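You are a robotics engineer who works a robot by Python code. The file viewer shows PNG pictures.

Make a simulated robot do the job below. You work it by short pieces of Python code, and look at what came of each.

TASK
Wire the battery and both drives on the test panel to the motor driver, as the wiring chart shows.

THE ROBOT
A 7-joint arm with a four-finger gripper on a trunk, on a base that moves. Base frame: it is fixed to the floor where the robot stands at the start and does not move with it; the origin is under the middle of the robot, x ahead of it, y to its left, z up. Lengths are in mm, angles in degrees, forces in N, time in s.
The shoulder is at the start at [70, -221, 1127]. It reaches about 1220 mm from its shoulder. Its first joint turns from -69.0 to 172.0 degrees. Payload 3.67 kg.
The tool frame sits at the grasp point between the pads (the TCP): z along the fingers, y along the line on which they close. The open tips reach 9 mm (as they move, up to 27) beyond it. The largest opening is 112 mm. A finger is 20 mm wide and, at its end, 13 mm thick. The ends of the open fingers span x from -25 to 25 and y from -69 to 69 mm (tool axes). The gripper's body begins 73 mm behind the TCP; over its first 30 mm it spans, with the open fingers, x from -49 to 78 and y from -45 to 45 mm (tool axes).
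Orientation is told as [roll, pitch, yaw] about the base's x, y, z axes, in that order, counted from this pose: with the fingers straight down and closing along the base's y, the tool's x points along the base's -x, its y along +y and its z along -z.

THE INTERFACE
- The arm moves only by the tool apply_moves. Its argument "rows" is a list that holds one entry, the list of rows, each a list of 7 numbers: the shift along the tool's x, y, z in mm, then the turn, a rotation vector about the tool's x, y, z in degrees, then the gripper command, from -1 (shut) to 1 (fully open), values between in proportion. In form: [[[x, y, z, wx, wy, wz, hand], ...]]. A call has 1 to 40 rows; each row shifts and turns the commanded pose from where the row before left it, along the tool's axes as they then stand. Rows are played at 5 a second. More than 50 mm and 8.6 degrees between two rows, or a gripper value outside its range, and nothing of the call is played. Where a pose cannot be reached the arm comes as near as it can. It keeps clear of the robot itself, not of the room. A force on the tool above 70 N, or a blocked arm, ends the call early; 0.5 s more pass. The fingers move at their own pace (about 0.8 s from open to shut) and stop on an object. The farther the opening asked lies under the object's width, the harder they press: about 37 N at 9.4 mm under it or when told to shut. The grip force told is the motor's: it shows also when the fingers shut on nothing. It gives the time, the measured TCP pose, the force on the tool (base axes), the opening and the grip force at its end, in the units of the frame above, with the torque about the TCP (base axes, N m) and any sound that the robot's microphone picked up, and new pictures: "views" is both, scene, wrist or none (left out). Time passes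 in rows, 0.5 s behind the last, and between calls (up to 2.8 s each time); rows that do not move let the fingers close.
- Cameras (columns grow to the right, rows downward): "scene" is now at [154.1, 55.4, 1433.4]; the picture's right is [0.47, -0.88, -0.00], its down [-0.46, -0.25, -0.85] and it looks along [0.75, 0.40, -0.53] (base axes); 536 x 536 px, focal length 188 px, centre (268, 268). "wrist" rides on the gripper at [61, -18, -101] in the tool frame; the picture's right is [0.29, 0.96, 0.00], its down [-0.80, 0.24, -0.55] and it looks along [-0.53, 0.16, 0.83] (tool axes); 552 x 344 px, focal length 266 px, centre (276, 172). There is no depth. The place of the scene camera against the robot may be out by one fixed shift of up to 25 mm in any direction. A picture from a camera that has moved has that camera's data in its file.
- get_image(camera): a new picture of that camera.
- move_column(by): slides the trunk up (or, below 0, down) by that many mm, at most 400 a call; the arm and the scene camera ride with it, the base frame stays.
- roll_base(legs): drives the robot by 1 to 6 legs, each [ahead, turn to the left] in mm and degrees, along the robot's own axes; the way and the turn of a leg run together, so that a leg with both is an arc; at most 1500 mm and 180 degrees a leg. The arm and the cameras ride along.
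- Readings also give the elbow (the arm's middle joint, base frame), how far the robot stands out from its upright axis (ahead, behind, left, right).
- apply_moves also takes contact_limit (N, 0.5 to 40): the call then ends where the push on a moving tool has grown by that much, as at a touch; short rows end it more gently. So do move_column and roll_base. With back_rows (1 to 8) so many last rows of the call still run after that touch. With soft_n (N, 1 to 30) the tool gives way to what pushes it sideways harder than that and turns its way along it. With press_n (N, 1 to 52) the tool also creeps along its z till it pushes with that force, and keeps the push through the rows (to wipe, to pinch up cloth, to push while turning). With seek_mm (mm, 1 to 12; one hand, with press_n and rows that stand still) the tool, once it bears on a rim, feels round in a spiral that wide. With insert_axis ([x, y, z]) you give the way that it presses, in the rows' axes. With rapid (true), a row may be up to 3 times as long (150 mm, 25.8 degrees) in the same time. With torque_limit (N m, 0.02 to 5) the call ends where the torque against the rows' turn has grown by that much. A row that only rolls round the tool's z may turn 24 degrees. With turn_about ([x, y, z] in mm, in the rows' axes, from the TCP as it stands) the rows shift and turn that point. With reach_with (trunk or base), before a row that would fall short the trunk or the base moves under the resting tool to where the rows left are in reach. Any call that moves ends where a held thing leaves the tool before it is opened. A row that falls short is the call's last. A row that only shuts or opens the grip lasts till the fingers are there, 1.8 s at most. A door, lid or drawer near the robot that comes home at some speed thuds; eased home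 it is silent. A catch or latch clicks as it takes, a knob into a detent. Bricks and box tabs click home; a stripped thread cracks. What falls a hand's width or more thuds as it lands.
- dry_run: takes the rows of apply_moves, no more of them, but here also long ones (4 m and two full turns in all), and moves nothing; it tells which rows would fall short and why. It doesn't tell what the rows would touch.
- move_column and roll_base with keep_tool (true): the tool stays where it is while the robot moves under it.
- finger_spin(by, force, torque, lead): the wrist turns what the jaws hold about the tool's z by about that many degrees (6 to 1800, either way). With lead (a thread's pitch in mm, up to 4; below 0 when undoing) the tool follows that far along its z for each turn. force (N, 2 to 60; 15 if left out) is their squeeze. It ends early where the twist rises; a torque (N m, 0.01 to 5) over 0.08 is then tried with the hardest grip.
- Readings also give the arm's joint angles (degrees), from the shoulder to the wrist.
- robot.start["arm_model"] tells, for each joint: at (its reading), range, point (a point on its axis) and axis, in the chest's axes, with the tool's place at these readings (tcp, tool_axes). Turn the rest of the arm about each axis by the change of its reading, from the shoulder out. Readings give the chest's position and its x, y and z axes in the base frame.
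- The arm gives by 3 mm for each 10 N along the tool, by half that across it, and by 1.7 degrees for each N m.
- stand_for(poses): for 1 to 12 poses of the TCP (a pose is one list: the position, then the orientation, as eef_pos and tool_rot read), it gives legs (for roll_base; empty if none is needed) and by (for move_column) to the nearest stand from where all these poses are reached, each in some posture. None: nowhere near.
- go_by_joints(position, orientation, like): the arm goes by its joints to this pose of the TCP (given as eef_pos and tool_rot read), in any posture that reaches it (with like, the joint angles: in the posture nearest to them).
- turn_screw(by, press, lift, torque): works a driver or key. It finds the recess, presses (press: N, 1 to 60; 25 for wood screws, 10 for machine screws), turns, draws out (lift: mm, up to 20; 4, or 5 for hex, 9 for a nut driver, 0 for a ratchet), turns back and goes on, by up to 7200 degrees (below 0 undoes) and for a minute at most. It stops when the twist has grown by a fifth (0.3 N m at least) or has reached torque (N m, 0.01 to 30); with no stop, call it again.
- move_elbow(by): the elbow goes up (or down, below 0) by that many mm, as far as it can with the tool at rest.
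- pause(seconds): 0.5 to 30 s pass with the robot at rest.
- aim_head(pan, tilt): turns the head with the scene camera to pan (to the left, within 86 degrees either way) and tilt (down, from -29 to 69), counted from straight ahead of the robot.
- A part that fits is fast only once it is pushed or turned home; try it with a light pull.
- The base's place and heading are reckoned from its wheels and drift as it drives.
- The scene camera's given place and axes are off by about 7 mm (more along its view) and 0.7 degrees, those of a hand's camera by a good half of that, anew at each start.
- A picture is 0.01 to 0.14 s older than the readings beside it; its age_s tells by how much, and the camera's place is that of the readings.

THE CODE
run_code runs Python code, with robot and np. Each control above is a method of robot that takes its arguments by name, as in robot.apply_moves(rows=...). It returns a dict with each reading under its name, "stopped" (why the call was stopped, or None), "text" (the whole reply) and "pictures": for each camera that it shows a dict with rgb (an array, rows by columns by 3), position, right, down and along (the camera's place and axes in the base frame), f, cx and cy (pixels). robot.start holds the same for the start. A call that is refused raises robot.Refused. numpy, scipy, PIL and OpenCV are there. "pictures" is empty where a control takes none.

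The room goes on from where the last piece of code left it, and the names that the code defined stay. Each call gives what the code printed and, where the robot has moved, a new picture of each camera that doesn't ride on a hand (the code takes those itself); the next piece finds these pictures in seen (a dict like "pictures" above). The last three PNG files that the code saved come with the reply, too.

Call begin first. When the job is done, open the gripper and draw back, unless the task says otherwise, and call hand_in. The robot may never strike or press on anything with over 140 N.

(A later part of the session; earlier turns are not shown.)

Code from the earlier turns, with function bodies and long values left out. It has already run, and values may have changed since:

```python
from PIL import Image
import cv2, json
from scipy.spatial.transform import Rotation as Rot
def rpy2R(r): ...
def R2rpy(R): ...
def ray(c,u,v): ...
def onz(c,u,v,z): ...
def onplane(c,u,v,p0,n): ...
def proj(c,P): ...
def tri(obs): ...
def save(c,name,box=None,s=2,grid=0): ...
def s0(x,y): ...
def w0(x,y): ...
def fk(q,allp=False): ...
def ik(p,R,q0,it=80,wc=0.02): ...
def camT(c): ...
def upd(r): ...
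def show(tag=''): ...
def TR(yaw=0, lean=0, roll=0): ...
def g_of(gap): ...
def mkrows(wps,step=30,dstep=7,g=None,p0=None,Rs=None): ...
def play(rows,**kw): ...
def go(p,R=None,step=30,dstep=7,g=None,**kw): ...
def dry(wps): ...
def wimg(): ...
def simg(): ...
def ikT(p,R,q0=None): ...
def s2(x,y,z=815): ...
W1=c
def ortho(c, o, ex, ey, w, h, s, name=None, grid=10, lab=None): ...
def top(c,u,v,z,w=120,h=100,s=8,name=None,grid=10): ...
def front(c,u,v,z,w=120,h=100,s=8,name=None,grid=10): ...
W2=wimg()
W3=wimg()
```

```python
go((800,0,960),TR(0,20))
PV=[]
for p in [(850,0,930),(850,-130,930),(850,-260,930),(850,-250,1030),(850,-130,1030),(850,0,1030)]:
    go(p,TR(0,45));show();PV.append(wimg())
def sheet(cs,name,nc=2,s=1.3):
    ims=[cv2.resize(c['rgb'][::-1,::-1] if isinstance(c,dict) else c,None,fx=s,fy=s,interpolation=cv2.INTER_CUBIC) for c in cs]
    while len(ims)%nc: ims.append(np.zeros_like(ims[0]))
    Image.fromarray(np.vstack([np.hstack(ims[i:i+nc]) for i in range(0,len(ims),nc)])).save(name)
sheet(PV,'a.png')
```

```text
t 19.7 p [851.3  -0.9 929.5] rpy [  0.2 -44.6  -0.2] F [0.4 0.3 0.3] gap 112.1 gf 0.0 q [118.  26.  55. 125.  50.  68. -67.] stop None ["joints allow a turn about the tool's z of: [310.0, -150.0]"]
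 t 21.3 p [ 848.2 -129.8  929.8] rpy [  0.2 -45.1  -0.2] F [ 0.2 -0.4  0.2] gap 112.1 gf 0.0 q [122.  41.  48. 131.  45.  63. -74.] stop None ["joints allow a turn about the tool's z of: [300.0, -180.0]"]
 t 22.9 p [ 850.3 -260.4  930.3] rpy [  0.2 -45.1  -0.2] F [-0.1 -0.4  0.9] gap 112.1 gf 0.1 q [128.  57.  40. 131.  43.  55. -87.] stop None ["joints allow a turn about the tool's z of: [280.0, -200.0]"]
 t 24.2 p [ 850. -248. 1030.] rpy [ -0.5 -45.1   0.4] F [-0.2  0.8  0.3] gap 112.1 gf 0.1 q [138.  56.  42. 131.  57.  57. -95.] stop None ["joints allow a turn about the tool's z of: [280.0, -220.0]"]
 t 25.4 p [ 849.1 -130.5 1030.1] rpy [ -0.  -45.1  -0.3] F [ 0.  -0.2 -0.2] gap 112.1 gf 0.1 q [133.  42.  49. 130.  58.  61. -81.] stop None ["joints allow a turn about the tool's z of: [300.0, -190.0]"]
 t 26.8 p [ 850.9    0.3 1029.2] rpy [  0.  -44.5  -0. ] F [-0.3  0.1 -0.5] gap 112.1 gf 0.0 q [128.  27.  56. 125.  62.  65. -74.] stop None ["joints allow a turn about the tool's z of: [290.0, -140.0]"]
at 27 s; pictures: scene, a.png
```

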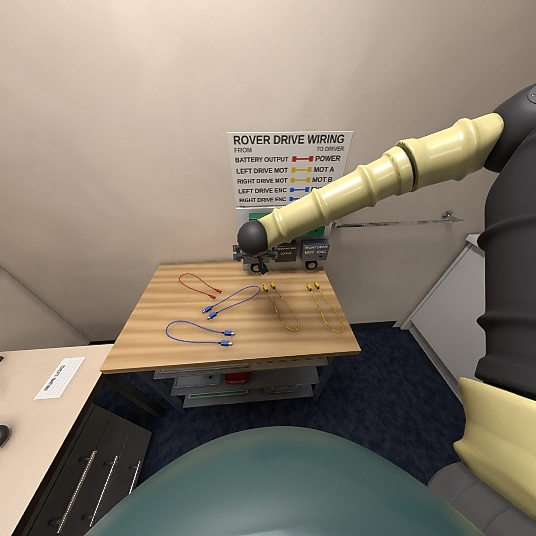

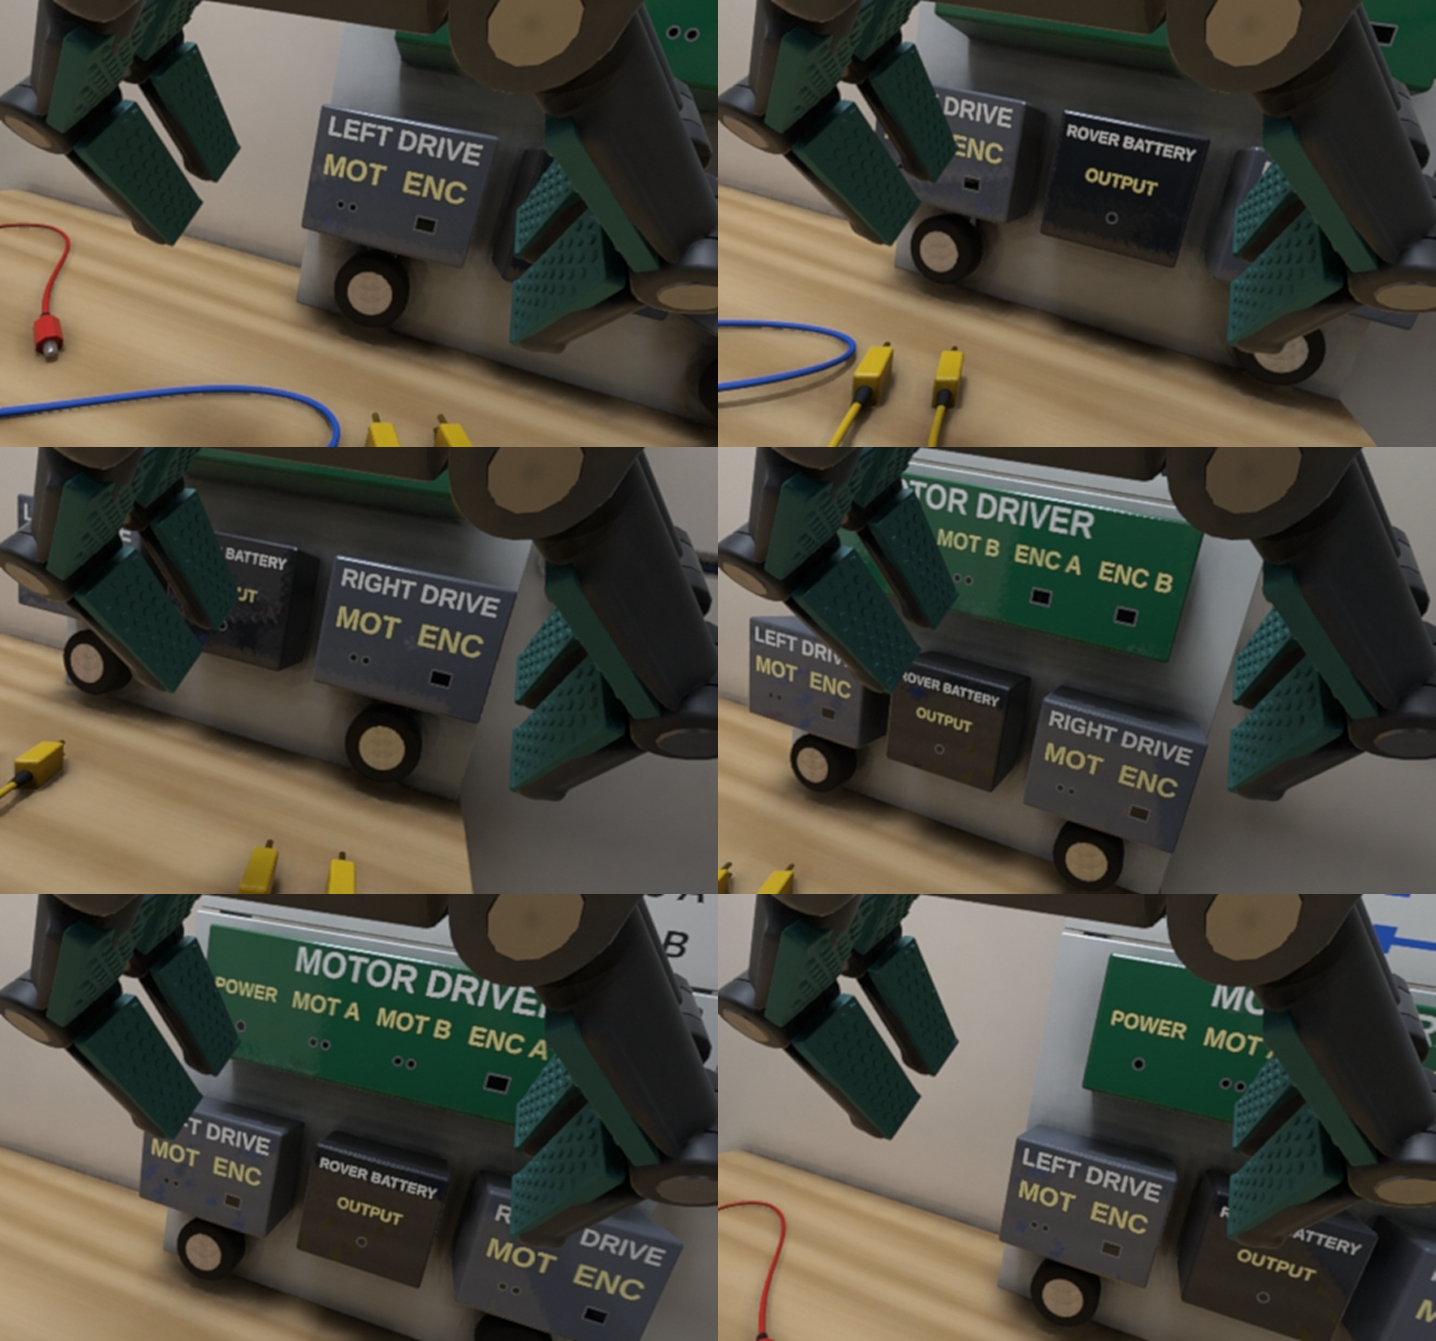

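```python
def sh(cs,x,y,nc=2,s=1.3):
    W=int(round(552*s));H=int(round(344*s));i=(y//H)*nc+x//W
    return (cs[int(i)],551-((x%W+.5)/s-.5),343-((y%H+.5)/s-.5))
pts={'LM':[(346,206),(775,696),(172,1182),(1039,1226)],
'LE':[(425,225),(971,184),(828,713),(232,1200),(1111,1249)],
'BAT':[(1111,217),(939,749),(361,1241),(1262,1297)],
'RM':[(359,659),(1065,789),(508,1288)],
'RE':[(440,679),(1139,812),(595,1315)],
'PW':[(240,1026),(1138,1064)],
'MA':[(319,1044),(1233,1084),(682,33)],
'MB':[(963,579),(404,1062)],
'EA':[(1040,597),(496,1083),(1384,35)],
'LD_TL':[(323,105),(750,617),(1016,1137)],
'LD_BR':[(462,266),(1007,222),(268,1236),(1145,1287)],
'LD_BL':[(303,226),(139,1194),(1000,1241)],
'BAT_TL':[(1064,110),(317,1144)],
'BAT_BR':[(1173,267),(991,791),(420,1287)],
'MD_TL':[(210,926),(1111,954)],
'MD_BL':[(1083,1088),(205,1051)],
'pan_BL':[(297,301),(895,267),(996,1286)],
'pan_TL':[(197,912),(1063,932)],
'wheelL':[(371,293),(940,250),(809,764),(203,1252),(1061,1295)],
'wheelR':[(380,747),(1086,861)]}
P0={}
for k,v in pts.items():
    P0[k],e=tri([sh(PV,*q) for q in v]);print(k,P0[k].round(1),e)
for c in PV:
    print(c['tR'].T@(c['position']-c['tp']),c['tR'].T@c['right'],c['tR'].T@c['along'])
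```

```text
LM [971.6  30.7 913.1] [[-0.1, 0.2], [0.8, -1.1], [-0.8, 1.0], [0.2, 0.1]]
LE [969.7 -25.9 914.1] [[-0.3, 0.8], [-0.7, -0.7], [1.6, -0.8], [-1.1, 0.5], [0.8, 0.5]]
BAT [ 968.2 -133.1  914.6] [[-0.9, -1.4], [1.5, -0.5], [-0.6, 1.5], [0.2, 0.6]]
RM [ 966.5 -239.8  914.4] [[-0.9, -0.1], [1.4, -1.5], [-0.3, 1.9]]
RE [ 966.2 -296.   914.6] [[-1.1, 0.2], [1.3, -2.0], [0.2, 2.2]]
PW [ 967.7  -13.5 1049.3] [[-0.1, 0.5], [0.1, -0.5]]
MA [ 926.7  -87.2 1044. ] [[1.0, -8.0], [-32.4, -19.4], [39.6, 27.4]]
MB [ 971.2 -133.4 1049.4] [[0.1, -0.8], [-0.2, 0.9]]
EA [ 920.7 -208.5 1043.8] [[2.4, -10.6], [-34.8, -17.5], [40.0, 28.4]]
LD_TL [974.5  61.8 977.6] [[0.4, 0.3], [0.1, -0.6], [-0.5, 0.5]]
LD_BR [971.2 -57.7 891.6] [[-1.2, -0.2], [-0.3, -1.2], [1.1, 1.0], [0.1, 0.5]]
LD_BL [968.4  58.6 892.6] [[-0.0, 1.0], [-0.2, -1.1], [0.3, 0.4]]
BAT_TL [964.9 -86.  978.8] [[-0.4, -0.1], [0.4, 0.1]]
BAT_BR [ 970.4 -182.4  891.2] [[-1.2, -0.6], [0.6, -1.1], [0.6, 2.0]]
MD_TL [ 968.9   19.5 1112.1] [[0.0, 0.9], [0.2, -1.0]]
MD_BL [ 981.1   21.  1023.9] [[0.1, -0.2], [-0.0, 0.2]]
pan_BL [1021.7   70.4  804.6] [[0.9, 0.2], [0.3, -0.2], [-1.1, 0.1]]
pan_TL [1018.5   68.3 1133. ] [[0.1, 1.2], [0.1, -1.2]]
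wheelL [981.6   1.3 851.1] [[0.7, 1.2], [1.2, -0.8], [-0.2, -0.6], [-0.7, 1.7], [-1.0, -1.3]]
wheelR [ 983.8 -267.6  848.6] [[-1.5, -0.2], [1.4, 0.2]]
[  63.293  -18.219 -101.383] [0.29  0.957 0.001] [-0.531  0.16   0.832]
[  62.438  -17.809 -101.82 ] [0.29  0.957 0.001] [-0.531  0.16   0.832]
[  61.88   -17.737 -101.118] [ 0.289  0.957 -0.001] [-0.53   0.161  0.832]
[  61.324  -19.459 -101.465] [ 0.287  0.958 -0.   ] [-0.53   0.159  0.833]
[  62.146  -18.328 -100.614] [ 0.288  0.958 -0.001] [-0.529  0.159  0.834]
[  61.565  -19.488 -102.   ] [0.291 0.957 0.   ] [-0.531  0.161  0.832]
at 27 s; pictures: none, as the robot has not moved
```

```python
for p,a in [((880,-30,1060),(0,25,0)),((880,-10,1060),(-35,35,0)),((880,-200,1060),(30,35,0)),((880,-150,1060),(0,40,-35)),((880,-150,1050),(0,40,35)),((880,-240,1060),(-15,25,0)),
            ((880,-250,950),(-10,20,0)),((880,-300,940),(25,35,0)),((880,-130,950),(0,20,0)),((880,-70,940),(30,35,0)),((880,50,940),(-35,35,0)),((890,0,935),(0,25,0))]:
    go(p,TR(*a));show();PV.append(wimg())
sheet(PV[6:],'a.png',nc=3,s=0.9)
```

```text
t 27.8 p [ 878.6  -27.9 1061.1] rpy [  0.2 -25.3   0.3] F [ 0.1 -0.5  0.8] gap 112.1 gf 0.1 q [ 129.   30.   59.  113.   92.   63. -100.] stop None ["joints allow a turn about the tool's z of: [270.0, -70.0]"]
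 t 29.5 p [ 880.8  -11.9 1059.4] rpy [ -0.1 -35.1 -35.2] F [ 0.8 -0.2  0. ] gap 112.1 gf 0.0 q [132.  17.  54. 110.  90.  76. -61.] stop None ["joints allow a turn about the tool's z of: [230.0, -110.0]"]
 t 32.0 p [ 879.4 -200.3 1061.1] rpy [ -0.2 -35.1  30.4] F [-0.1 -0.1  0.4] gap 112.1 gf 0.2 q [ 135.   55.   49.  120.   91.   46. -147.] stop None ["joints allow a turn about the tool's z of: [320.0, -20.0]"]
 t 33.9 p [ 880.6 -148.7 1060.2] rpy [-42.5 -31.8  25.7] F [0.1 0.7 0. ] gap 112.1 gf 0.0 q [ 137.   26.   44.  121.   70.   78. -102.] stop None ["joints allow a turn about the tool's z of: [290.0, -70.0]"]
 t 36.5 p [ 880.7 -151.1 1049.9] rpy [ 42.4 -31.6 -25.9] F [ 0.7  0.1 -0.1] gap 112.1 gf 0.1 q [125.  58.  56. 125.  66.  36. -83.] stop None ["joints allow a turn about the tool's z of: [270.0, -260.0]"]
 t 38.4 p [ 879.7 -240.2 1060.5] rpy [  0.1 -25.  -15. ] F [ 0.8  0.3 -0.4] gap 112.1 gf 0.1 q [ 136.   48.   49.  117.   89.   68. -101.] stop None ["joints allow a turn about the tool's z of: [270.0, -70.0]"]
 t 39.7 p [ 879.8 -249.5  948.8] rpy [  0.1 -19.8 -10.2] F [ 0.9 -0.1 -0.3] gap 112.1 gf 0.1 q [ 128.   49.   46.  116.   86.   61. -105.] stop None ["joints allow a turn about the tool's z of: [280.0, -60.0]"]
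 t 41.5 p [ 880.2 -300.6  941. ] rpy [ -0.5 -35.3  25.3] F [-0.1  0.7 -0.2] gap 112.1 gf 0.0 q [ 128.   64.   43.  120.   78.   42. -145.] stop None ["joints allow a turn about the tool's z of: [320.0, -30.0]"]
 t 43.8 p [ 881.1 -128.6  950.4] rpy [  0.2 -19.6   0.3] F [-0.3  0.1  0.4] gap 112.1 gf 0.1 q [ 125.   38.   50.  115.   88.   58. -106.] stop None ["joints allow a turn about the tool's z of: [280.0, -60.0]"]
 t 45.9 p [879.7 -71.1 939.5] rpy [ -0.1 -35.   30. ] F [-0.8 -0.6 -0.1] gap 112.1 gf 0.0 q [ 121.   41.   51.  120.   69.   41. -119.] stop None ["joints allow a turn about the tool's z of: [310.0, -220.0]"]
 t 48.4 p [879.8  50.2 939.5] rpy [  0.1 -35.2 -35.6] F [-0.  -0.6  0.5] gap 112.1 gf 0.0 q [116.  13.  60. 107.  79.  82. -52.] stop None ["joints allow a turn about the tool's z of: [240.0, -120.0]"]
 t 50.0 p [890.4  -1.1 934.5] rpy [ -0.2 -25.2   0.8] F [ 0.3  0.2 -0.1] gap 112.1 gf 0.0 q [115.  28.  61. 112.  78.  64. -93.] stop None ["joints allow a turn about the tool's z of: [270.0, -80.0]"]
at 50 s; pictures: scene, a.png
```

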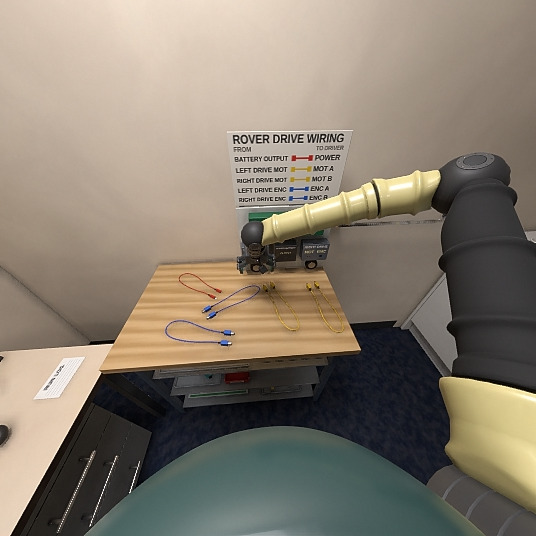

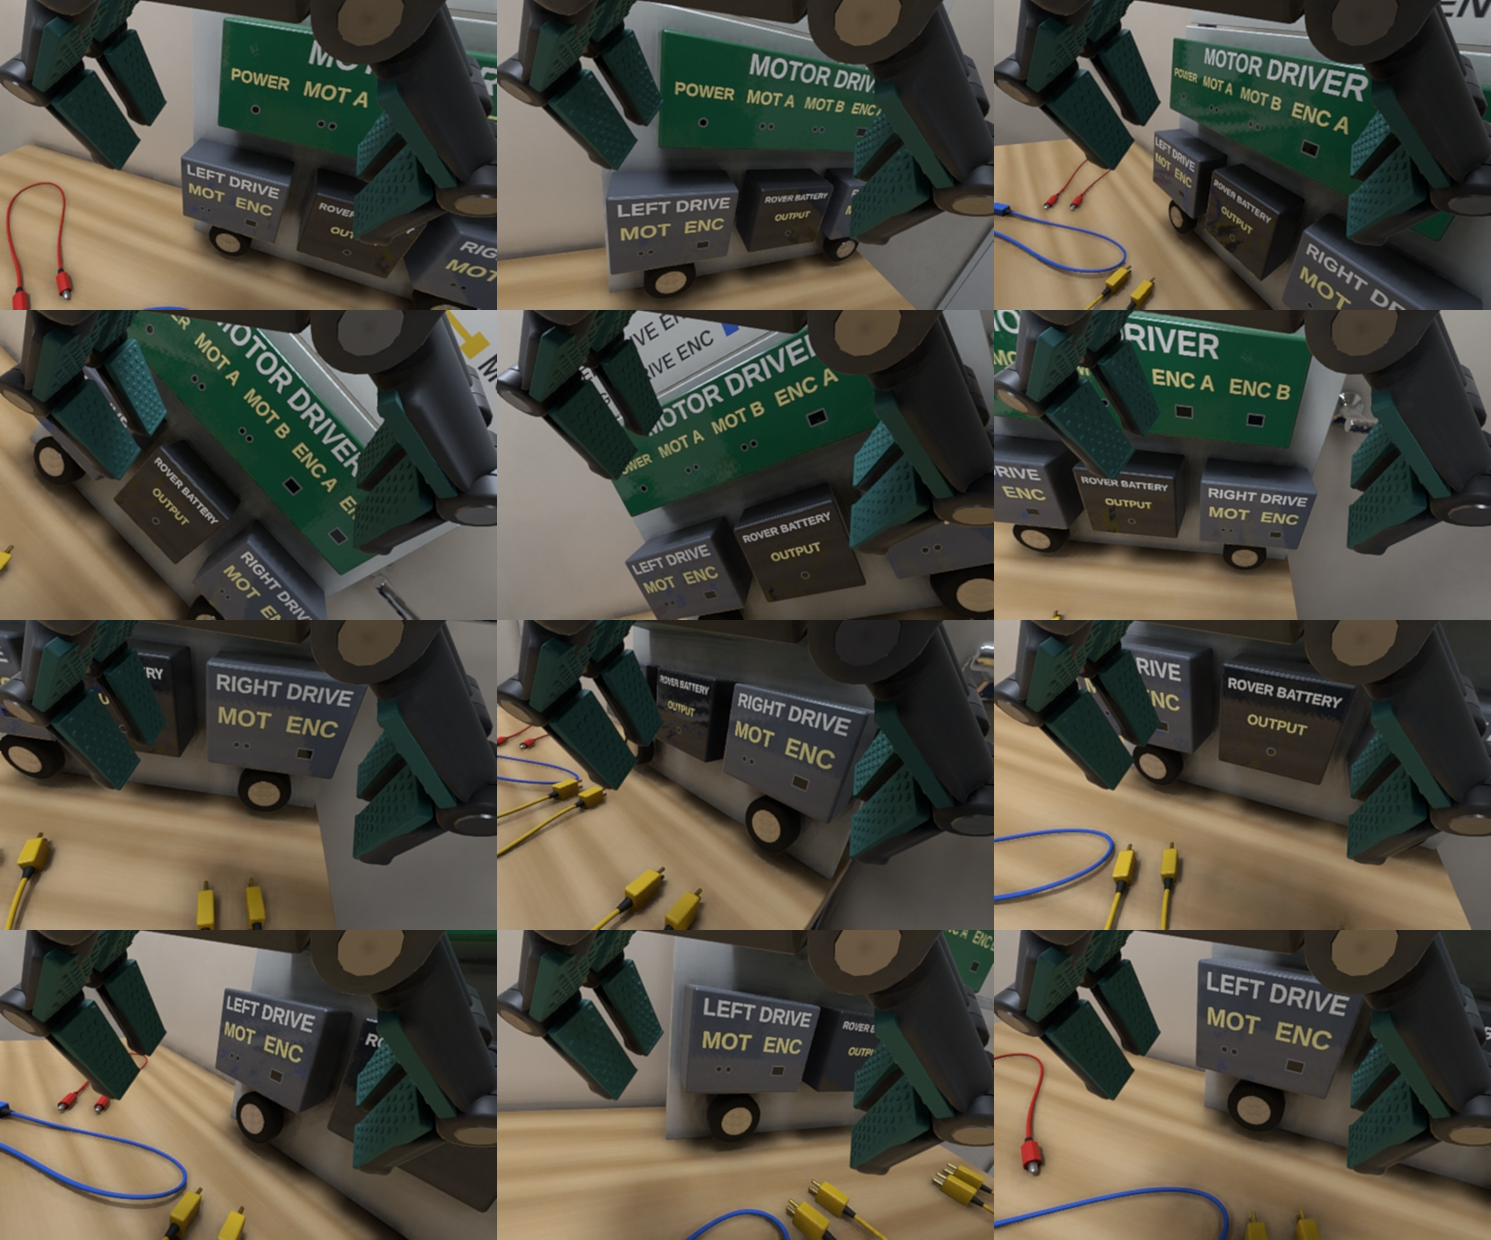

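```python
from scipy.optimize import least_squares
# finger mask for the open hand
FM=np.zeros((344,552),np.uint8)
for poly in ([(0,100),(60,100),(120,68),(162,75),(160,220),(137,225),(137,255),(190,280),(210,315),(400,335),(362,230),(385,200),(392,185),(418,150),(440,157),(505,220),(552,230),(552,344),(0,344)],):
    cv2.fillPoly(FM,[np.array(poly,np.int32)],1)
def faceu(v): return 968.5+0.017*(v+133)
EX=np.array([-0.017,-1,0.]);EX/=np.linalg.norm(EX);EZ=np.array([0,0,1.])
def patch(c,P,w,h,s=2.0):
    X,Y=np.meshgrid((np.arange(int(w*s))+.5)/s-w/2,h/2-(np.arange(int(h*s))+.5)/s)
    uv=proj(c,P+X[...,None]*EX+Y[...,None]*EZ).astype(np.float32)
    ok=(uv[...,0]>1)&(uv[...,0]<550)&(uv[...,1]>1)&(uv[...,1]<342)
    m=cv2.remap(FM,uv[...,0],uv[...,1],cv2.INTER_NEAREST)
    g=cv2.cvtColor(c['rgb'],cv2.COLOR_RGB2GRAY).astype(np.float32)
    return cv2.remap(g,uv[...,0],uv[...,1],cv2.INTER_CUBIC),(ok&(m==0)),np.linalg.norm(uv[0,0]-uv[0,-1])/w*np.linalg.norm(uv[0,0]-uv[-1,0])/h
def subpk(r):
    y,x=np.unravel_index(r.argmax(),r.shape)
    if not(0<x<r.shape[1]-1 and 0<y<r.shape[0]-1): return None
    f=lambda a,b,c:0.5*(a-c)/(a-2*b+c)
    return x+f(*r[y,x-1:x+2]),y+f(*r[y-1:y+2,x]),r[y,x]
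feats=[(v,z) for v in (30,-26,-240,-296) for z in (914,941,965)]+[(-133,914),(-133,941),(-110,965),(-155,965)]+[(v,z) for v in(-13,-73,-133,-193,-253) for z in(1049,1076)]+[(v,1098) for v in (-70,-110,-150,-190)]
def collect(cs):
    obs=[];Ps=[]
    for v,z in feats:
        P=np.array([faceu(v),v,z]);cand=[]
        for i,c in enumerate(cs):
            g,ok,res=patch(c,P,32,20)
            if ok.all():cand.append((res,i,g))
        if len(cand)<3: continue
        res,i0,g0=max(cand,key=lambda t:t[0]);k=len(Ps);Ps.append(P)
        for res,i,g in cand:
            G,_,_=patch(cs[i],P,44,32);pk=subpk(cv2.matchTemplate(G,g0,cv2.TM_CCOEFF_NORMED))
            if pk is None or pk[2]<0.8: continue
            Q=P+EX*(pk[0]-12)/2-EZ*(pk[1]-12)/2
            obs.append((i,k,*proj(cs[i],Q)))
    return np.array(obs),np.array(Ps)
OB,PS=collect(PV);print(len(OB),len(PS))
def corr(c,x):
    C=np.array([c['right'],c['down'],c['along']]).T;U,_,Vt=np.linalg.svd(C);C=U@Vt
    d=dict(c);d['position']=c['position']+C@x[:3];C2=C@Rot.from_rotvec(x[3:6],degrees=True).as_matrix()
    d['right'],d['down'],d['along']=C2.T;d['f']=c['f']*(1+x[6]/100);d['cx']=c['cx']-.5;d['cy']=c['cy']-.5;return d
def resid(x,cs,OB,k1=False,pv=False):
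    Ps=x[8:8+3*len(PS)].reshape(-1,3);out=[]
    for i,c in enumerate(cs):
        o=OB[OB[:,0]==i]
        if not len(o):continue
        d=corr(c,x[:7]);uv=proj(d,Ps[o[:,1].astype(int)])
        n=(uv-[d['cx'],d['cy']])/d['f'];uv=uv+(n*d['f'])*x[7]/100*(n**2).sum(1)[:,None]
        out.append((uv-o[:,2:]).ravel())
    out.append(x[:3]/20);out.append([x[7]*(0.01 if k1 else 100),x[6]*(0.01 if k1 else 100)])
    return np.concatenate(out)
for k1 in(False,True):
    x0=np.r_[np.zeros(8),PS.ravel()];print('rms0',resid(x0,PV,OB).std())
    s=least_squares(resid,x0,args=(PV,OB,k1),loss='soft_l1',f_scale=.5);print(s.x[:8],s.fun.std(),np.median(np.abs(s.fun)))
    if not k1: s_a=s
    Ps=s.x[8:].reshape(-1,3)
print((Ps-PS).round(1)[:,0])
```

```text
187 28
rms0 2.5247178323301975
[-5.73  -7.496  2.702 -0.568  0.418 -0.187 -0.    -0.   ] 0.8945084680901656 0.4704221783665048
rms0 2.5247178323301975
[-5.616 -7.459  3.431 -0.563  0.389 -0.185 -0.307 -0.06 ] 0.8952089247914955 0.4734608711956838
[0.7 1.1 1.  1.3 1.7 1.  4.3 4.6 4.6 4.8 5.1 5.3 2.7 2.6 1.8 2.7 2.5 0.  1.6 1.2 2.  1.6 1.7 2.  1.  1.4 1.7 3.1]
at 50 s; pictures: none, as the robot has not moved
```

```python
def toolcam(c):
    d=dict(c);d['position']=c['tR'].T@(c['position']-c['tp'])
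    for k in('right','down','along'):d[k]=c['tR'].T@c[k]
    return d
tc=[toolcam(c) for c in PV];TC=dict(tc[0])
for k in('position','right','down','along'):
    TC[k]=np.mean([t[k] for t in tc],0);print(k,TC[k],np.std([t[k] for t in tc],0))
XC=s_a.x[:7].copy()
TCc=corr(TC,XC);print(TCc['position'])
med=np.median([c['rgb'] for c in PV+[W1,W2,W3]],0).astype(np.uint8)
im=cv2.resize(np.clip(med*1.6,0,255).astype(np.uint8),None,fx=3,fy=3,interpolation=cv2.INTER_CUBIC)
for cam,col in((corr(TC,np.zeros(7)),(255,0,0)),(TCc,(255,255,0))):
    for y in(-56,56):
        for x in(-25,-5,5,25):
            uv=proj(cam,(x,y,9));cv2.circle(im,tuple(((uv+.5)*3).astype(int).tolist()),3,col,-1)
Image.fromarray(im[150:900,200:1600]).save('a.png')
```

```text
position [  61.772  -18.573 -101.461] [0.714 1.044 0.562]
right [0.288 0.958 0.   ] [0.001 0.    0.001]
down [-0.797  0.24  -0.554] [0.001 0.001 0.001]
along [-0.531  0.16   0.832] [0.001 0.001 0.001]
[ 64.661 -25.427 -95.057]
at 50 s; pictures: a.png
```

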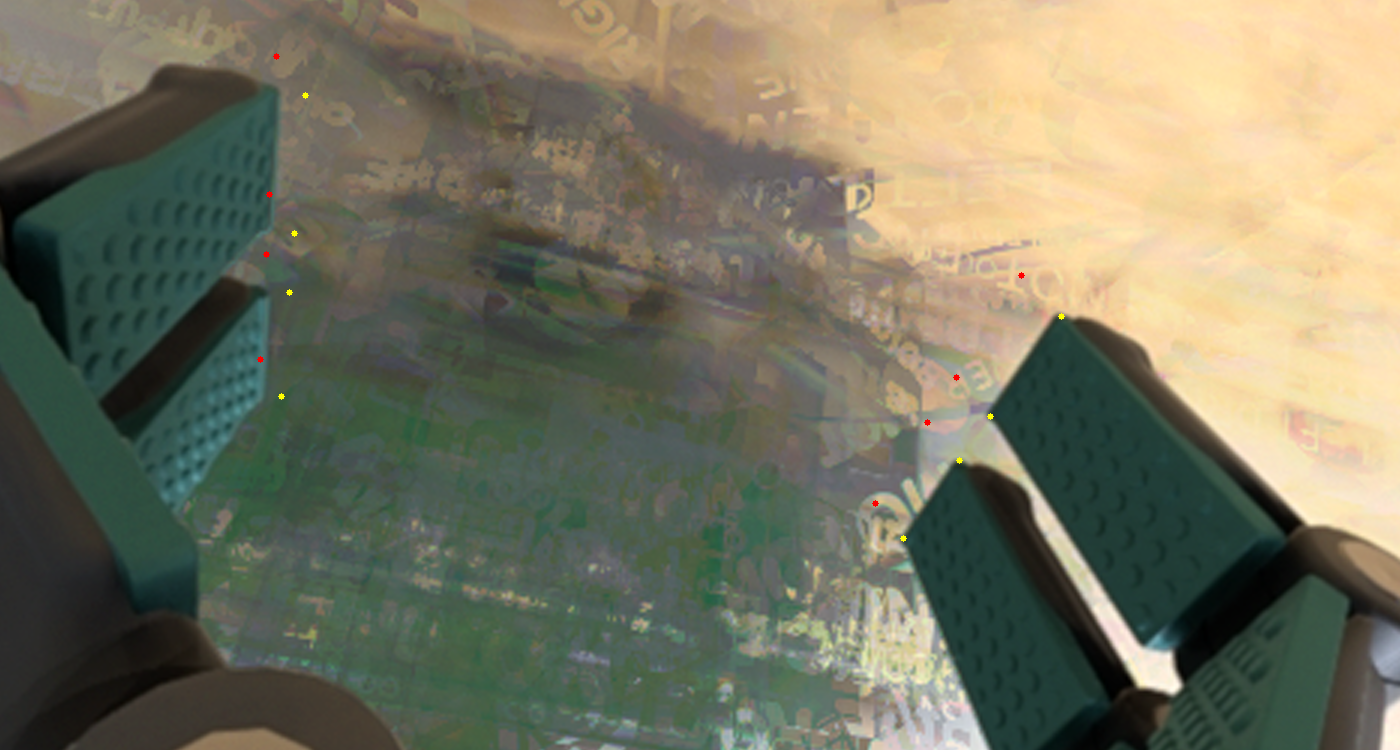

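```python
tipuv=(np.array([(1060,317),(990,417),(958,463),(905,540),(278,88),(272,230),(268,292),(265,395)])+[200,150]+.5)/3-.5
def tipP(h=56,z=9,xo=25,xi=5): return np.array([(x,y,z) for y in(h,-h) for x in(xo,xi,-xi,-xo)],float)
def rt(x): return np.r_[(proj(corr(TC,np.r_[x[:6],0]),tipP(x[6],9,x[7],x[8]))-tipuv).ravel(),(x[6:]-[56,25,5])/0.5,x[3:6]/0.5]
s=least_squares(rt,np.r_[XC[:6],56,25,5]);print('tips only',s.x,s.fun.round(1))
def frompose(p,R,c):
    d=dict(c);d['position']=p+R@TC['position']
    for k in('right','down','along'):d[k]=R@TC[k]
    return d
cmds=[((850,0,930),(0,45,0)),((850,-130,930),(0,45,0)),((850,-260,930),(0,45,0)),((850,-250,1030),(0,45,0)),((850,-130,1030),(0,45,0)),((850,0,1030),(0,45,0)),((880,-30,1060),(0,25,0)),((880,-10,1060),(-35,35,0)),((880,-200,1060),(30,35,0)),((880,-150,1060),(0,40,-35)),((880,-150,1050),(0,40,35)),((880,-240,1060),(-15,25,0)),
            ((880,-250,950),(-10,20,0)),((880,-300,940),(25,35,0)),((880,-130,950),(0,20,0)),((880,-70,940),(30,35,0)),((880,50,940),(-35,35,0)),((890,0,935),(0,25,0))]
for nm,cs in(('cam',PV),('eef',[frompose(c['tp'],c['tR'],c) for c in PV]),('cmd',[frompose(np.array(p,float),TR(*a),c) for (p,a),c in zip(cmds,PV)])):
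    s=least_squares(resid,s_a.x,args=(cs,OB),loss='soft_l1',f_scale=.5);print(nm,s.x[:6],s.fun.std(),np.median(np.abs(s.fun)))
for i in range(len(PV)):
    o=OB[OB[:,0]==i];e=proj(corr(PV[i],XC),s_a.x[8:].reshape(-1,3)[o[:,1].astype(int)])-o[:,2:];print(i,len(o),e.mean(0).round(2),e.std(0).round(2))
```

```text
tips only [-2.793 -6.536  5.622 -0.144 -0.127 -0.09  56.139 24.674  5.049] [ 0.3 -0.6  0.1 -0.2  0.1 -0.2 -0.7  0.6  0.6  0.8 -0.  -0.3  0.1 -0.4 -0.9  0.2  0.3 -0.7  0.1 -0.3 -0.3 -0.2]
cam [-5.73  -7.496  2.702 -0.568  0.418 -0.187] 0.8945085066643543 0.47042153559385724
eef [-5.728 -5.441  2.899 -0.304  0.434 -0.31 ] 0.716101377352129 0.3284715222309842
cmd [-7.581 -3.346  2.444 -0.377  0.653 -0.214] 1.0276252189558401 0.44582744451615497
0 6 [-0.47  1.34] [0.15 0.12]
1 6 [-0.42 -0.13] [0.32 0.28]
2 6 [-1.14  0.32] [0.12 0.04]
3 17 [1.15 0.09] [0.58 0.44]
4 16 [0.04 1.79] [0.4  0.51]
5 9 [0.57 0.31] [0.09 0.24]
6 10 [ 0.52 -1.43] [0.27 0.41]
7 16 [-0.22  0.91] [0.32 0.61]
8 18 [-0.77 -1.85] [0.4  0.37]
9 15 [0.03 0.23] [0.2 0.3]
10 19 [ 0.12 -0.3 ] [0.52 0.47]
11 13 [-0.33 -0.29] [0.23 0.23]
12 6 [0.7  0.33] [0.33 0.09]
13 9 [ 0.2  -0.55] [0.31 0.15]
14 4 [-1.06 -0.23] [0.11 0.06]
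15 6 [0.45 0.26] [0.24 0.3 ]
16 6 [0.9  0.04] [0.19 0.23]
17 5 [-1.11 -1.78] [0.16 0.17]
at 50 s; pictures: none, as the robot has not moved
```

```python
def Cm(c):
    U,_,Vt=np.linalg.svd(np.array([c['right'],c['down'],c['along']]).T);return U@Vt
CT0=Cm(TC);PT0=TC['position'].copy()
def toolpose(c):
    # blend of the pose reading and the pose implied by the camera's data
    R2=Cm(c)@CT0.T;R=c['tR']@Rot.from_rotvec(Rot.from_matrix(c['tR'].T@R2).as_rotvec()*.5).as_matrix()
    p2=c['position']-R@PT0
    return .6*c['tp']+.4*p2,R
def mkcam(p,R,x,rgb=None):
    C=R@CT0@Rot.from_rotvec(x[3:6],degrees=True).as_matrix()
    return dict(position=p+R@(PT0+CT0@x[:3]),right=C[:,0],down=C[:,1],along=C[:,2],f=266.1,cx=275.5,cy=171.5,rgb=rgb,tp=p,tR=R)
TP=[toolpose(c) for c in PV];nP=len(PS);nV=len(PV)
def cams_of(x):
    dv=x[9+3*nP:].reshape(-1,6)
    return [mkcam(p+d[:3],Rot.from_rotvec(d[3:],degrees=True).as_matrix()@R,x[:6],c['rgb']) for (p,R),d,c in zip(TP,dv,PV)]
def res2(x):
    Ps=x[9:9+3*nP].reshape(-1,3);dv=x[9+3*nP:].reshape(-1,6);out=[]
    for i,c in enumerate(cams_of(x)):
        o=OB[OB[:,0]==i];out.append((proj(c,Ps[o[:,1].astype(int)])-o[:,2:]).ravel()/0.2)
    out.append((dv/[.5,.5,.5,.1,.1,.1]).ravel())
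    out.append((proj(mkcam(np.zeros(3),np.eye(3),x[:6]),tipP(x[6],9,x[7],x[8]))-tipuv).ravel()/0.7);out.append((x[6:9]-[56,25,5])/.4)
    return np.concatenate(out)
sB=least_squares(res2,np.r_[XC[:6],56,25,5,s_a.x[8:],np.zeros(6*nV)],loss='soft_l1',f_scale=2)
XC=sB.x[:6];print(sB.x[:9],sB.fun[:2*len(OB)].std()*.2,sB.x[9+3*nP:].reshape(-1,6).std(0));print((sB.fun[-19:-3]*.7).round(1))
PF=sB.x[9:9+3*nP].reshape(-1,3);PC=cams_of(sB.x)
A=np.c_[np.ones(nP),PF[:,1]+133,PF[:,2]-980];co=np.linalg.lstsq(A,PF[:,0],rcond=None)[0];print(co,(A@co-PF[:,0]).round(1))
TCc=mkcam(np.zeros(3),np.eye(3),XC);print(TCc['position'])
```

```text
[-3.536 -6.246  4.054 -0.037  0.147 -0.118 56.875 24.876  5.091] 0.040067667828572864 [0.542 0.633 0.394 0.073 0.051 0.059]
[ 0.1 -0.4  0.1 -0.2  0.1 -0.3 -0.7  0.4  1.   0.7  0.1 -0.5  0.2 -0.7 -1.  -0.1]
[971.206   0.007   0.   ] [ 0.2 -0.2 -0.1  0.2 -0.2 -0.2  0.2 -0.1 -0.1  0.3 -0.2 -0.1  0.1 -0.1 -0.1 -0.1  0.4 -0.1  0.2 -0.1  0.3 -0.   0.3 -0.1 -0.1 -0.  -0.1 -0.2]
[ 63.578 -22.81  -94.624]
at 50 s; pictures: none, as the robot has not moved
```

```python
def faceu(v): return 971.2+0.007*(v+133)
EX=np.array([-0.007,-1,0.]);EX/=np.linalg.norm(EX)
MS=4.0;MV0,MZ0=80.,1130.;MW,MH=int(430*MS),int(260*MS)
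Xg,Yg=np.meshgrid(MV0-(np.arange(MW)+.5)/MS,MZ0-(np.arange(MH)+.5)/MS)
Pg=np.stack([faceu(Xg),Xg,Yg],-1);acc=np.zeros((MH,MW,3));ws=np.zeros((MH,MW))
for c in PC:
    uv=proj(c,Pg).astype(np.float32);q=Pg-c['position'];z=q@c['along']
    ok=(uv[...,0]>1)&(uv[...,0]<550)&(uv[...,1]>1)&(uv[...,1]<342)&(cv2.remap(cv2.dilate(FM,np.ones((7,7))),uv[...,0],uv[...,1],cv2.INTER_NEAREST)==0)&(z>0)
    w=ok*(np.abs(q[...,0])/np.maximum(z,1)**3*4e4)**3
    acc+=w[...,None]*cv2.remap(c['rgb'],uv[...,0],uv[...,1],cv2.INTER_CUBIC);ws+=w
MOS=(acc/np.maximum(ws,1e-12)[...,None]).astype(np.uint8)
Image.fromarray(MOS).save('a.png')
SK0={'LM':(31,914),'LE':(-26,914),'BAT':(-133,914),'RM':(-240,914),'RE':(-296,914),'PW':(-13,1049),'MA':(-73,1049),'MB':(-133,1049),'EA':(-193,1049),'EB':(-253,1049)}
def mcrop(v,z,w=28,h=22,s=3):
    x=int((MV0-v-w/2)*MS);y=int((MZ0-z-h/2)*MS)
    im=cv2.resize(np.clip(MOS[y:y+int(h*MS),x:x+int(w*MS)]*1.8,0,255).astype(np.uint8),None,fx=s,fy=s,interpolation=cv2.INTER_CUBIC)
    H,W=im.shape[:2];cv2.line(im,(W//2,0),(W//2,12),(255,0,255));cv2.line(im,(0,H//2),(12,H//2),(255,0,255));cv2.circle(im,(W//2,H//2),1,(255,0,255));return im
sheet([mcrop(*q) for q in SK0.values()],'b.png',nc=5,s=1)
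```

```text
at 50 s; pictures: a.png, b.png
```

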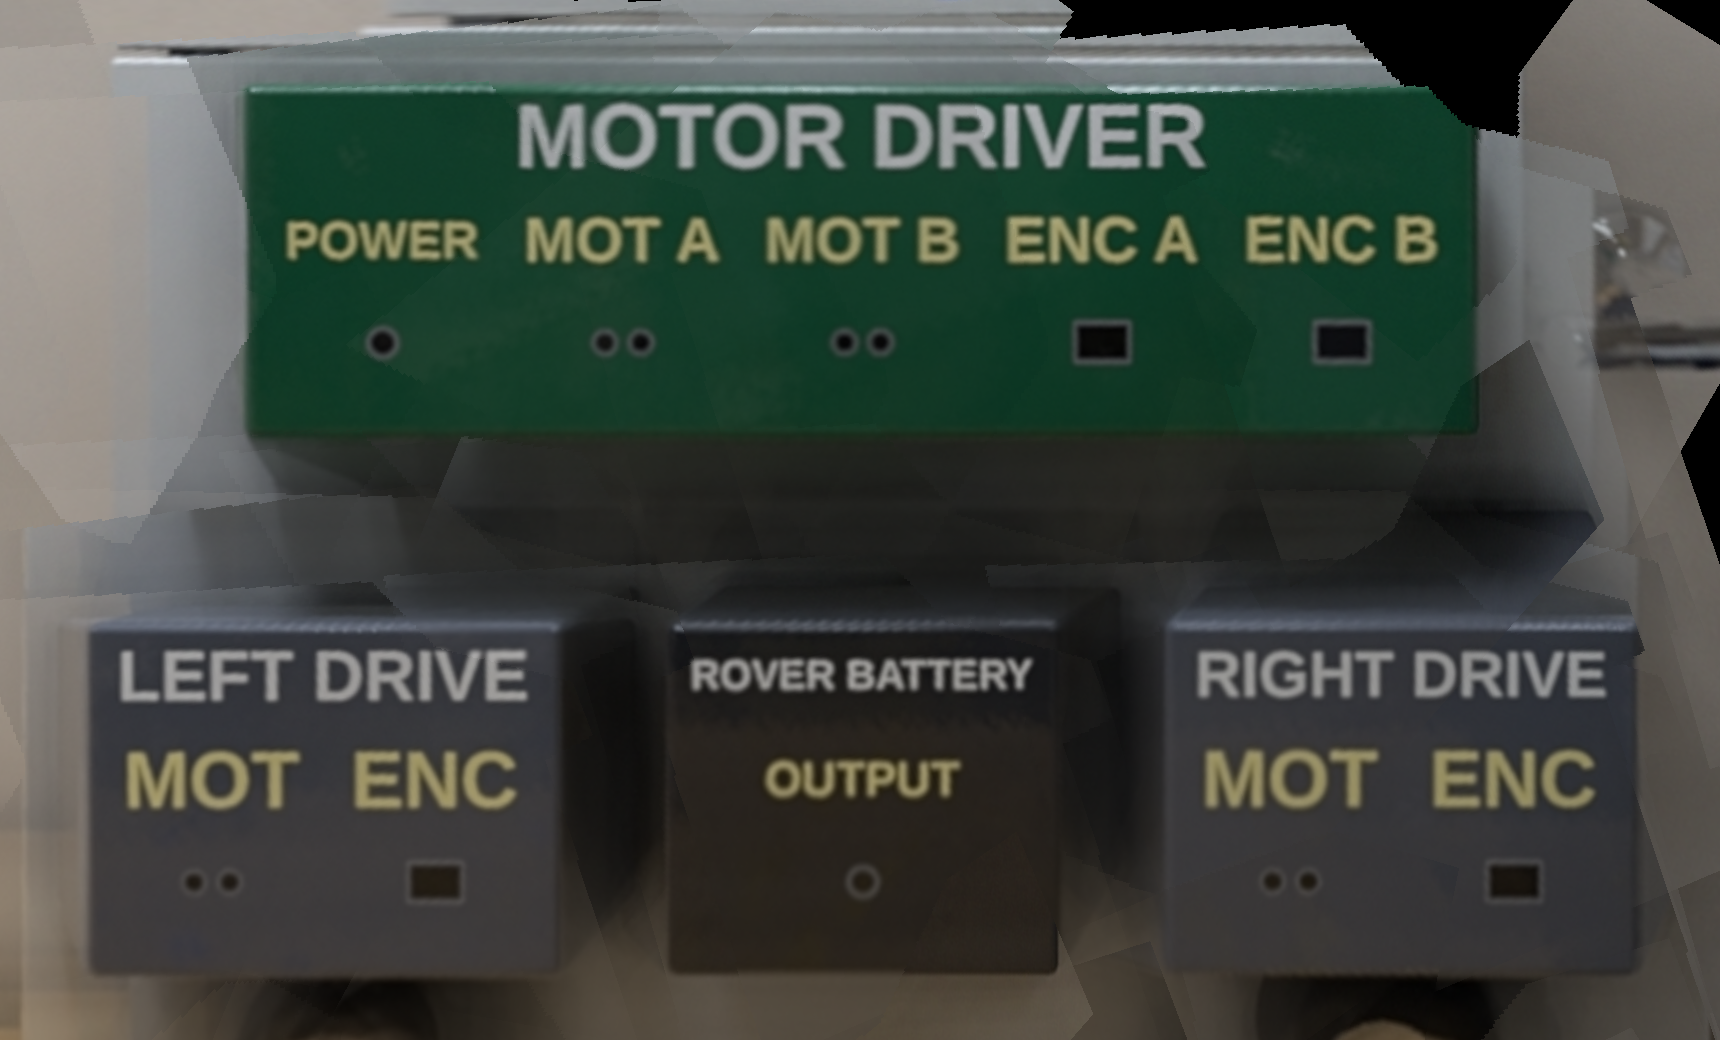

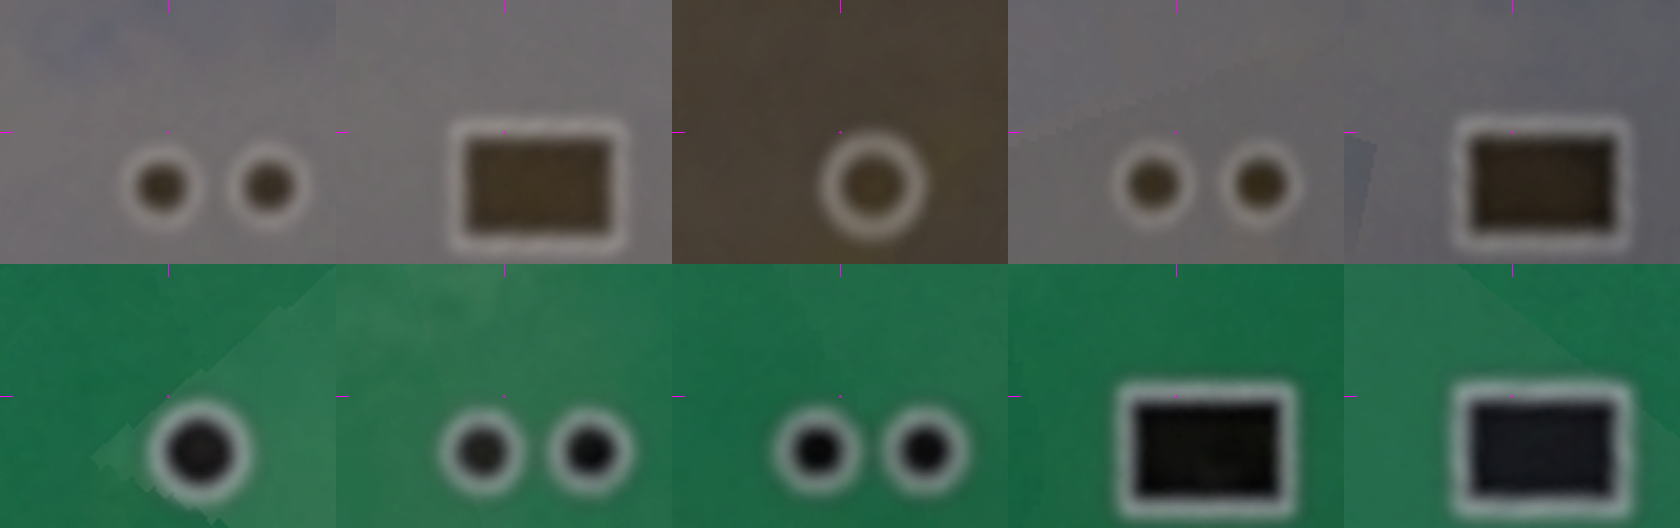

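```python
SK={k:np.array([faceu(v),v,z]) for k,(v,z) in {'LM':(27.1,909.4),'LE':(-28.9,909.5),'BAT':(-135.75,909.5),'RM':(-242.6,909.6),'RE':(-298.6,909.6),'PW':(-15.7,1044.3),'MA':(-75.75,1044.4),'MB':(-135.7,1044.4),'EA':(-195.55,1044.5),'EB':(-255.55,1044.55)}.items()}
def fix(c):
    p,R=toolpose(c);d=mkcam(p,R,XC,c['rgb']);d['gap']=c['gap'];return d
def W(): return fix(wimg())
W2c,W3c=fix(W2),fix(W3)
for n,a,b in [('top rear L',(293.5,156.5),(300.3,156.3)),('top rear R',(280,157.3),(299.7,167.8)),('top front L',(295.5,176.5),(332,158.3)),('top front R',(283,177.5),(330,169.3)),('bot rear L',(293,145),(301,142.5)),('pin tip top',(289.8,181.5),(343,162)),('relief end',(285.5,143.5),(288.3,154.3))]:
    print(n,*tri([(W2c,*a),(W3c,*b)]))
go((820,100,930),TR(0,10))
go((830,185,870),TR(0,0));show();V1=W()
go((650,115,870),TR(0,0));show();V2=W()
save(V1,'a.png',s=2,grid=50);save(V2,'b.png',s=2,grid=50)
```

```text
top rear L [865.413 -34.091 819.4  ] [[0.0, -0.0], [0.0, 0.0]]
top rear R [871.032 -45.15  818.921] [[-0.2, 0.3], [-0.2, -0.3]]
top front L [888.632 -24.034 819.002] [[0.1, -0.1], [0.1, 0.1]]
top front R [894.134 -34.837 818.744] [[0.1, -0.1], [0.1, 0.1]]
bot rear L [866.572 -34.106 800.879] [[0.2, -0.3], [0.2, 0.4]]
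pin tip top [901.066 -25.705 814.781] [[0.0, -0.1], [0.0, 0.1]]
relief end [859.676 -43.416 810.888] [[0.3, -0.4], [0.3, 0.5]]
 t 52.6 p [829.  184.2 871.5] rpy [-0.1 -0.1 -0.2] F [-0.8  1.  -0.1] gap 112.1 gf 0.0 q [105.   9.  69.  94. 104.  71. -99.] stop None ["joints allow a turn about the tool's z of: [300.0, -70.0]"]
 t 54.3 p [650.9 115.4 869.6] rpy [ 0.3 -0.4  0.3] F [ 0.3  0.5 -0.2] gap 112.1 gf 0.0 q [110.  16.  67. 122.  97.  65. -79.] stop None ["joints allow a turn about the tool's z of: [290.0, -90.0]"]
at 54 s; pictures: scene, a.png, b.png
```

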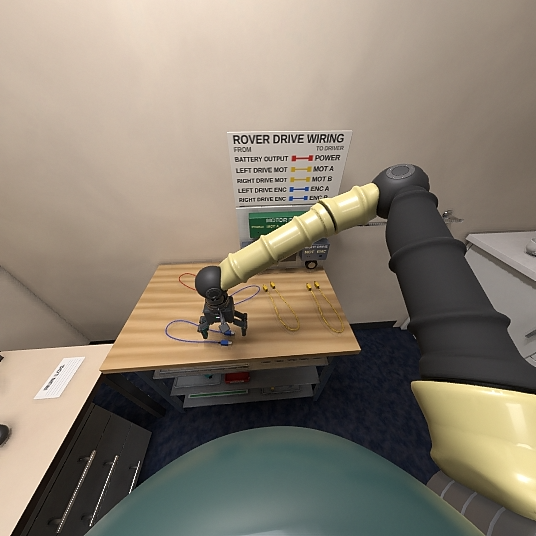

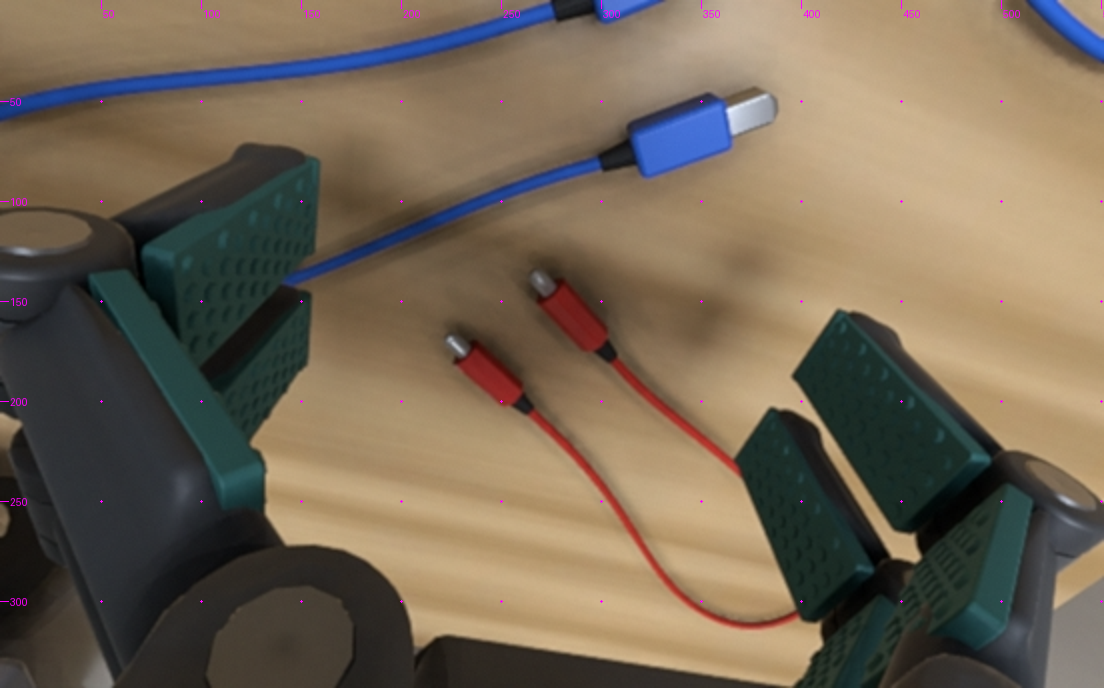

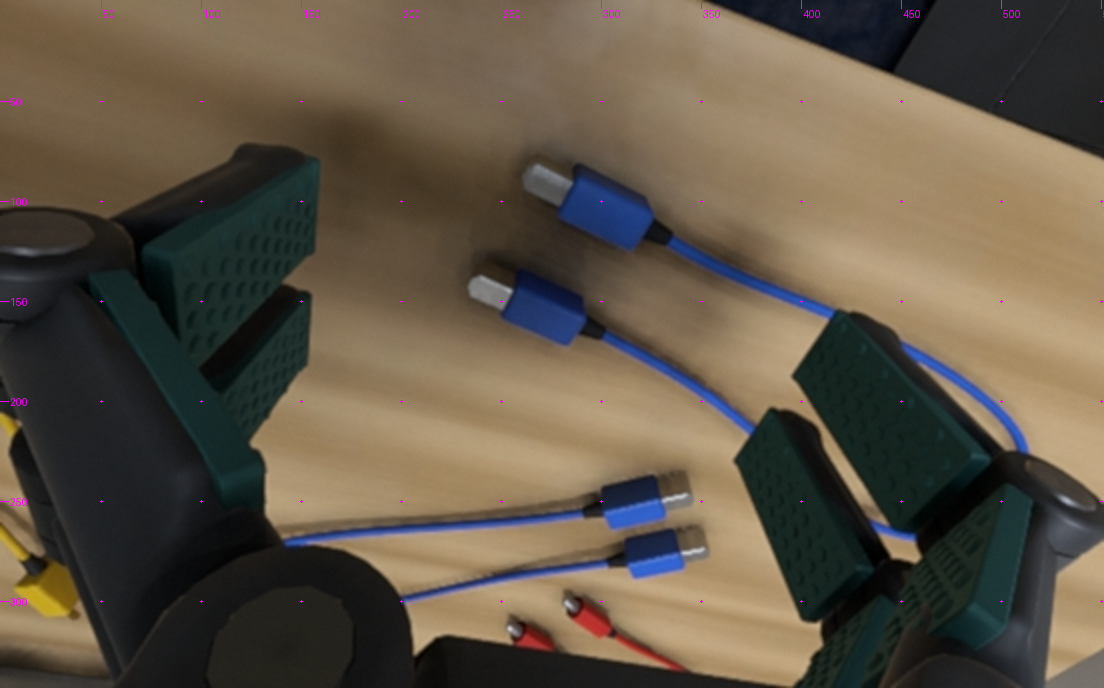

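```python
go((665,70,870),TR(-70,0));show();V3=W()
go((850,150,870),TR(-100,0));show();V4=W()
def crop(c,P,r=40,s=6,gain=1.2,mark=()):
    u,v=proj(c,P);x0,y0=int(u-r),int(v-r*.75)
    pad=cv2.copyMakeBorder(c['rgb'],200,200,200,200,0)
    im=cv2.resize(np.clip(pad[y0+200:y0+200+int(1.5*r),x0+200:x0+200+2*r]*gain,0,255).astype(np.uint8),None,fx=s,fy=s,interpolation=cv2.INTER_CUBIC)
    for x in range((x0//10+1)*10,x0+2*r,10):
        cv2.putText(im,str(x),(int((x-x0+.5)*s)-10,10),0,.35,(255,0,255))
        for y in range((y0//10+1)*10,y0+int(1.5*r),10): cv2.circle(im,(int((x-x0+.5)*s),int((y-y0+.5)*s)),1,(255,0,255),-1)
    for y in range((y0//10+1)*10,y0+int(1.5*r),10): cv2.putText(im,str(y),(0,int((y-y0+.5)*s)+4),0,.35,(255,0,255))
    for seg in mark:
        q=(proj(c,np.array(seg))-[x0,y0]+.5)*s
        cv2.polylines(im,[np.round(q*8).astype(np.int32)],False,(0,255,0),1,cv2.LINE_AA,3)
    return im
b1=onz(V2,297,100,810);b2=onz(V2,267,151,810);ra=onz(V1,285,157,806);print(b1,b2,ra)
sheet([crop(V2,b1,s=8),crop(V3,b1,s=8),crop(V1,ra,s=8),crop(V4,ra,s=8)],'a.png',s=1)
```

```text
t 57.0 p [664.2  70.5 867.7] rpy [ -0.7   0.  -70.3] F [-0.1 -0.5 -0.2] gap 112.1 gf 0.1 q [113.  20.  62. 124.  99.  63. -13.] stop None ["joints allow a turn about the tool's z of: [230.0, -160.0]"]
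 t 58.8 p [849.8 150.  872.8] rpy [  -0.1   -0.1 -100. ] F [ 0.9  0.5 -0.4] gap 112.1 gf 0.1 q [109.  10.  63.  94. 108.  66.  -4.] stop None ["joints allow a turn about the tool's z of: [210.0, -170.0]"]
[633.33  120.139 810.   ] [671.585 112.881 810.   ] [853.897 195.472 806.   ]
at 59 s; pictures: scene, a.png
```

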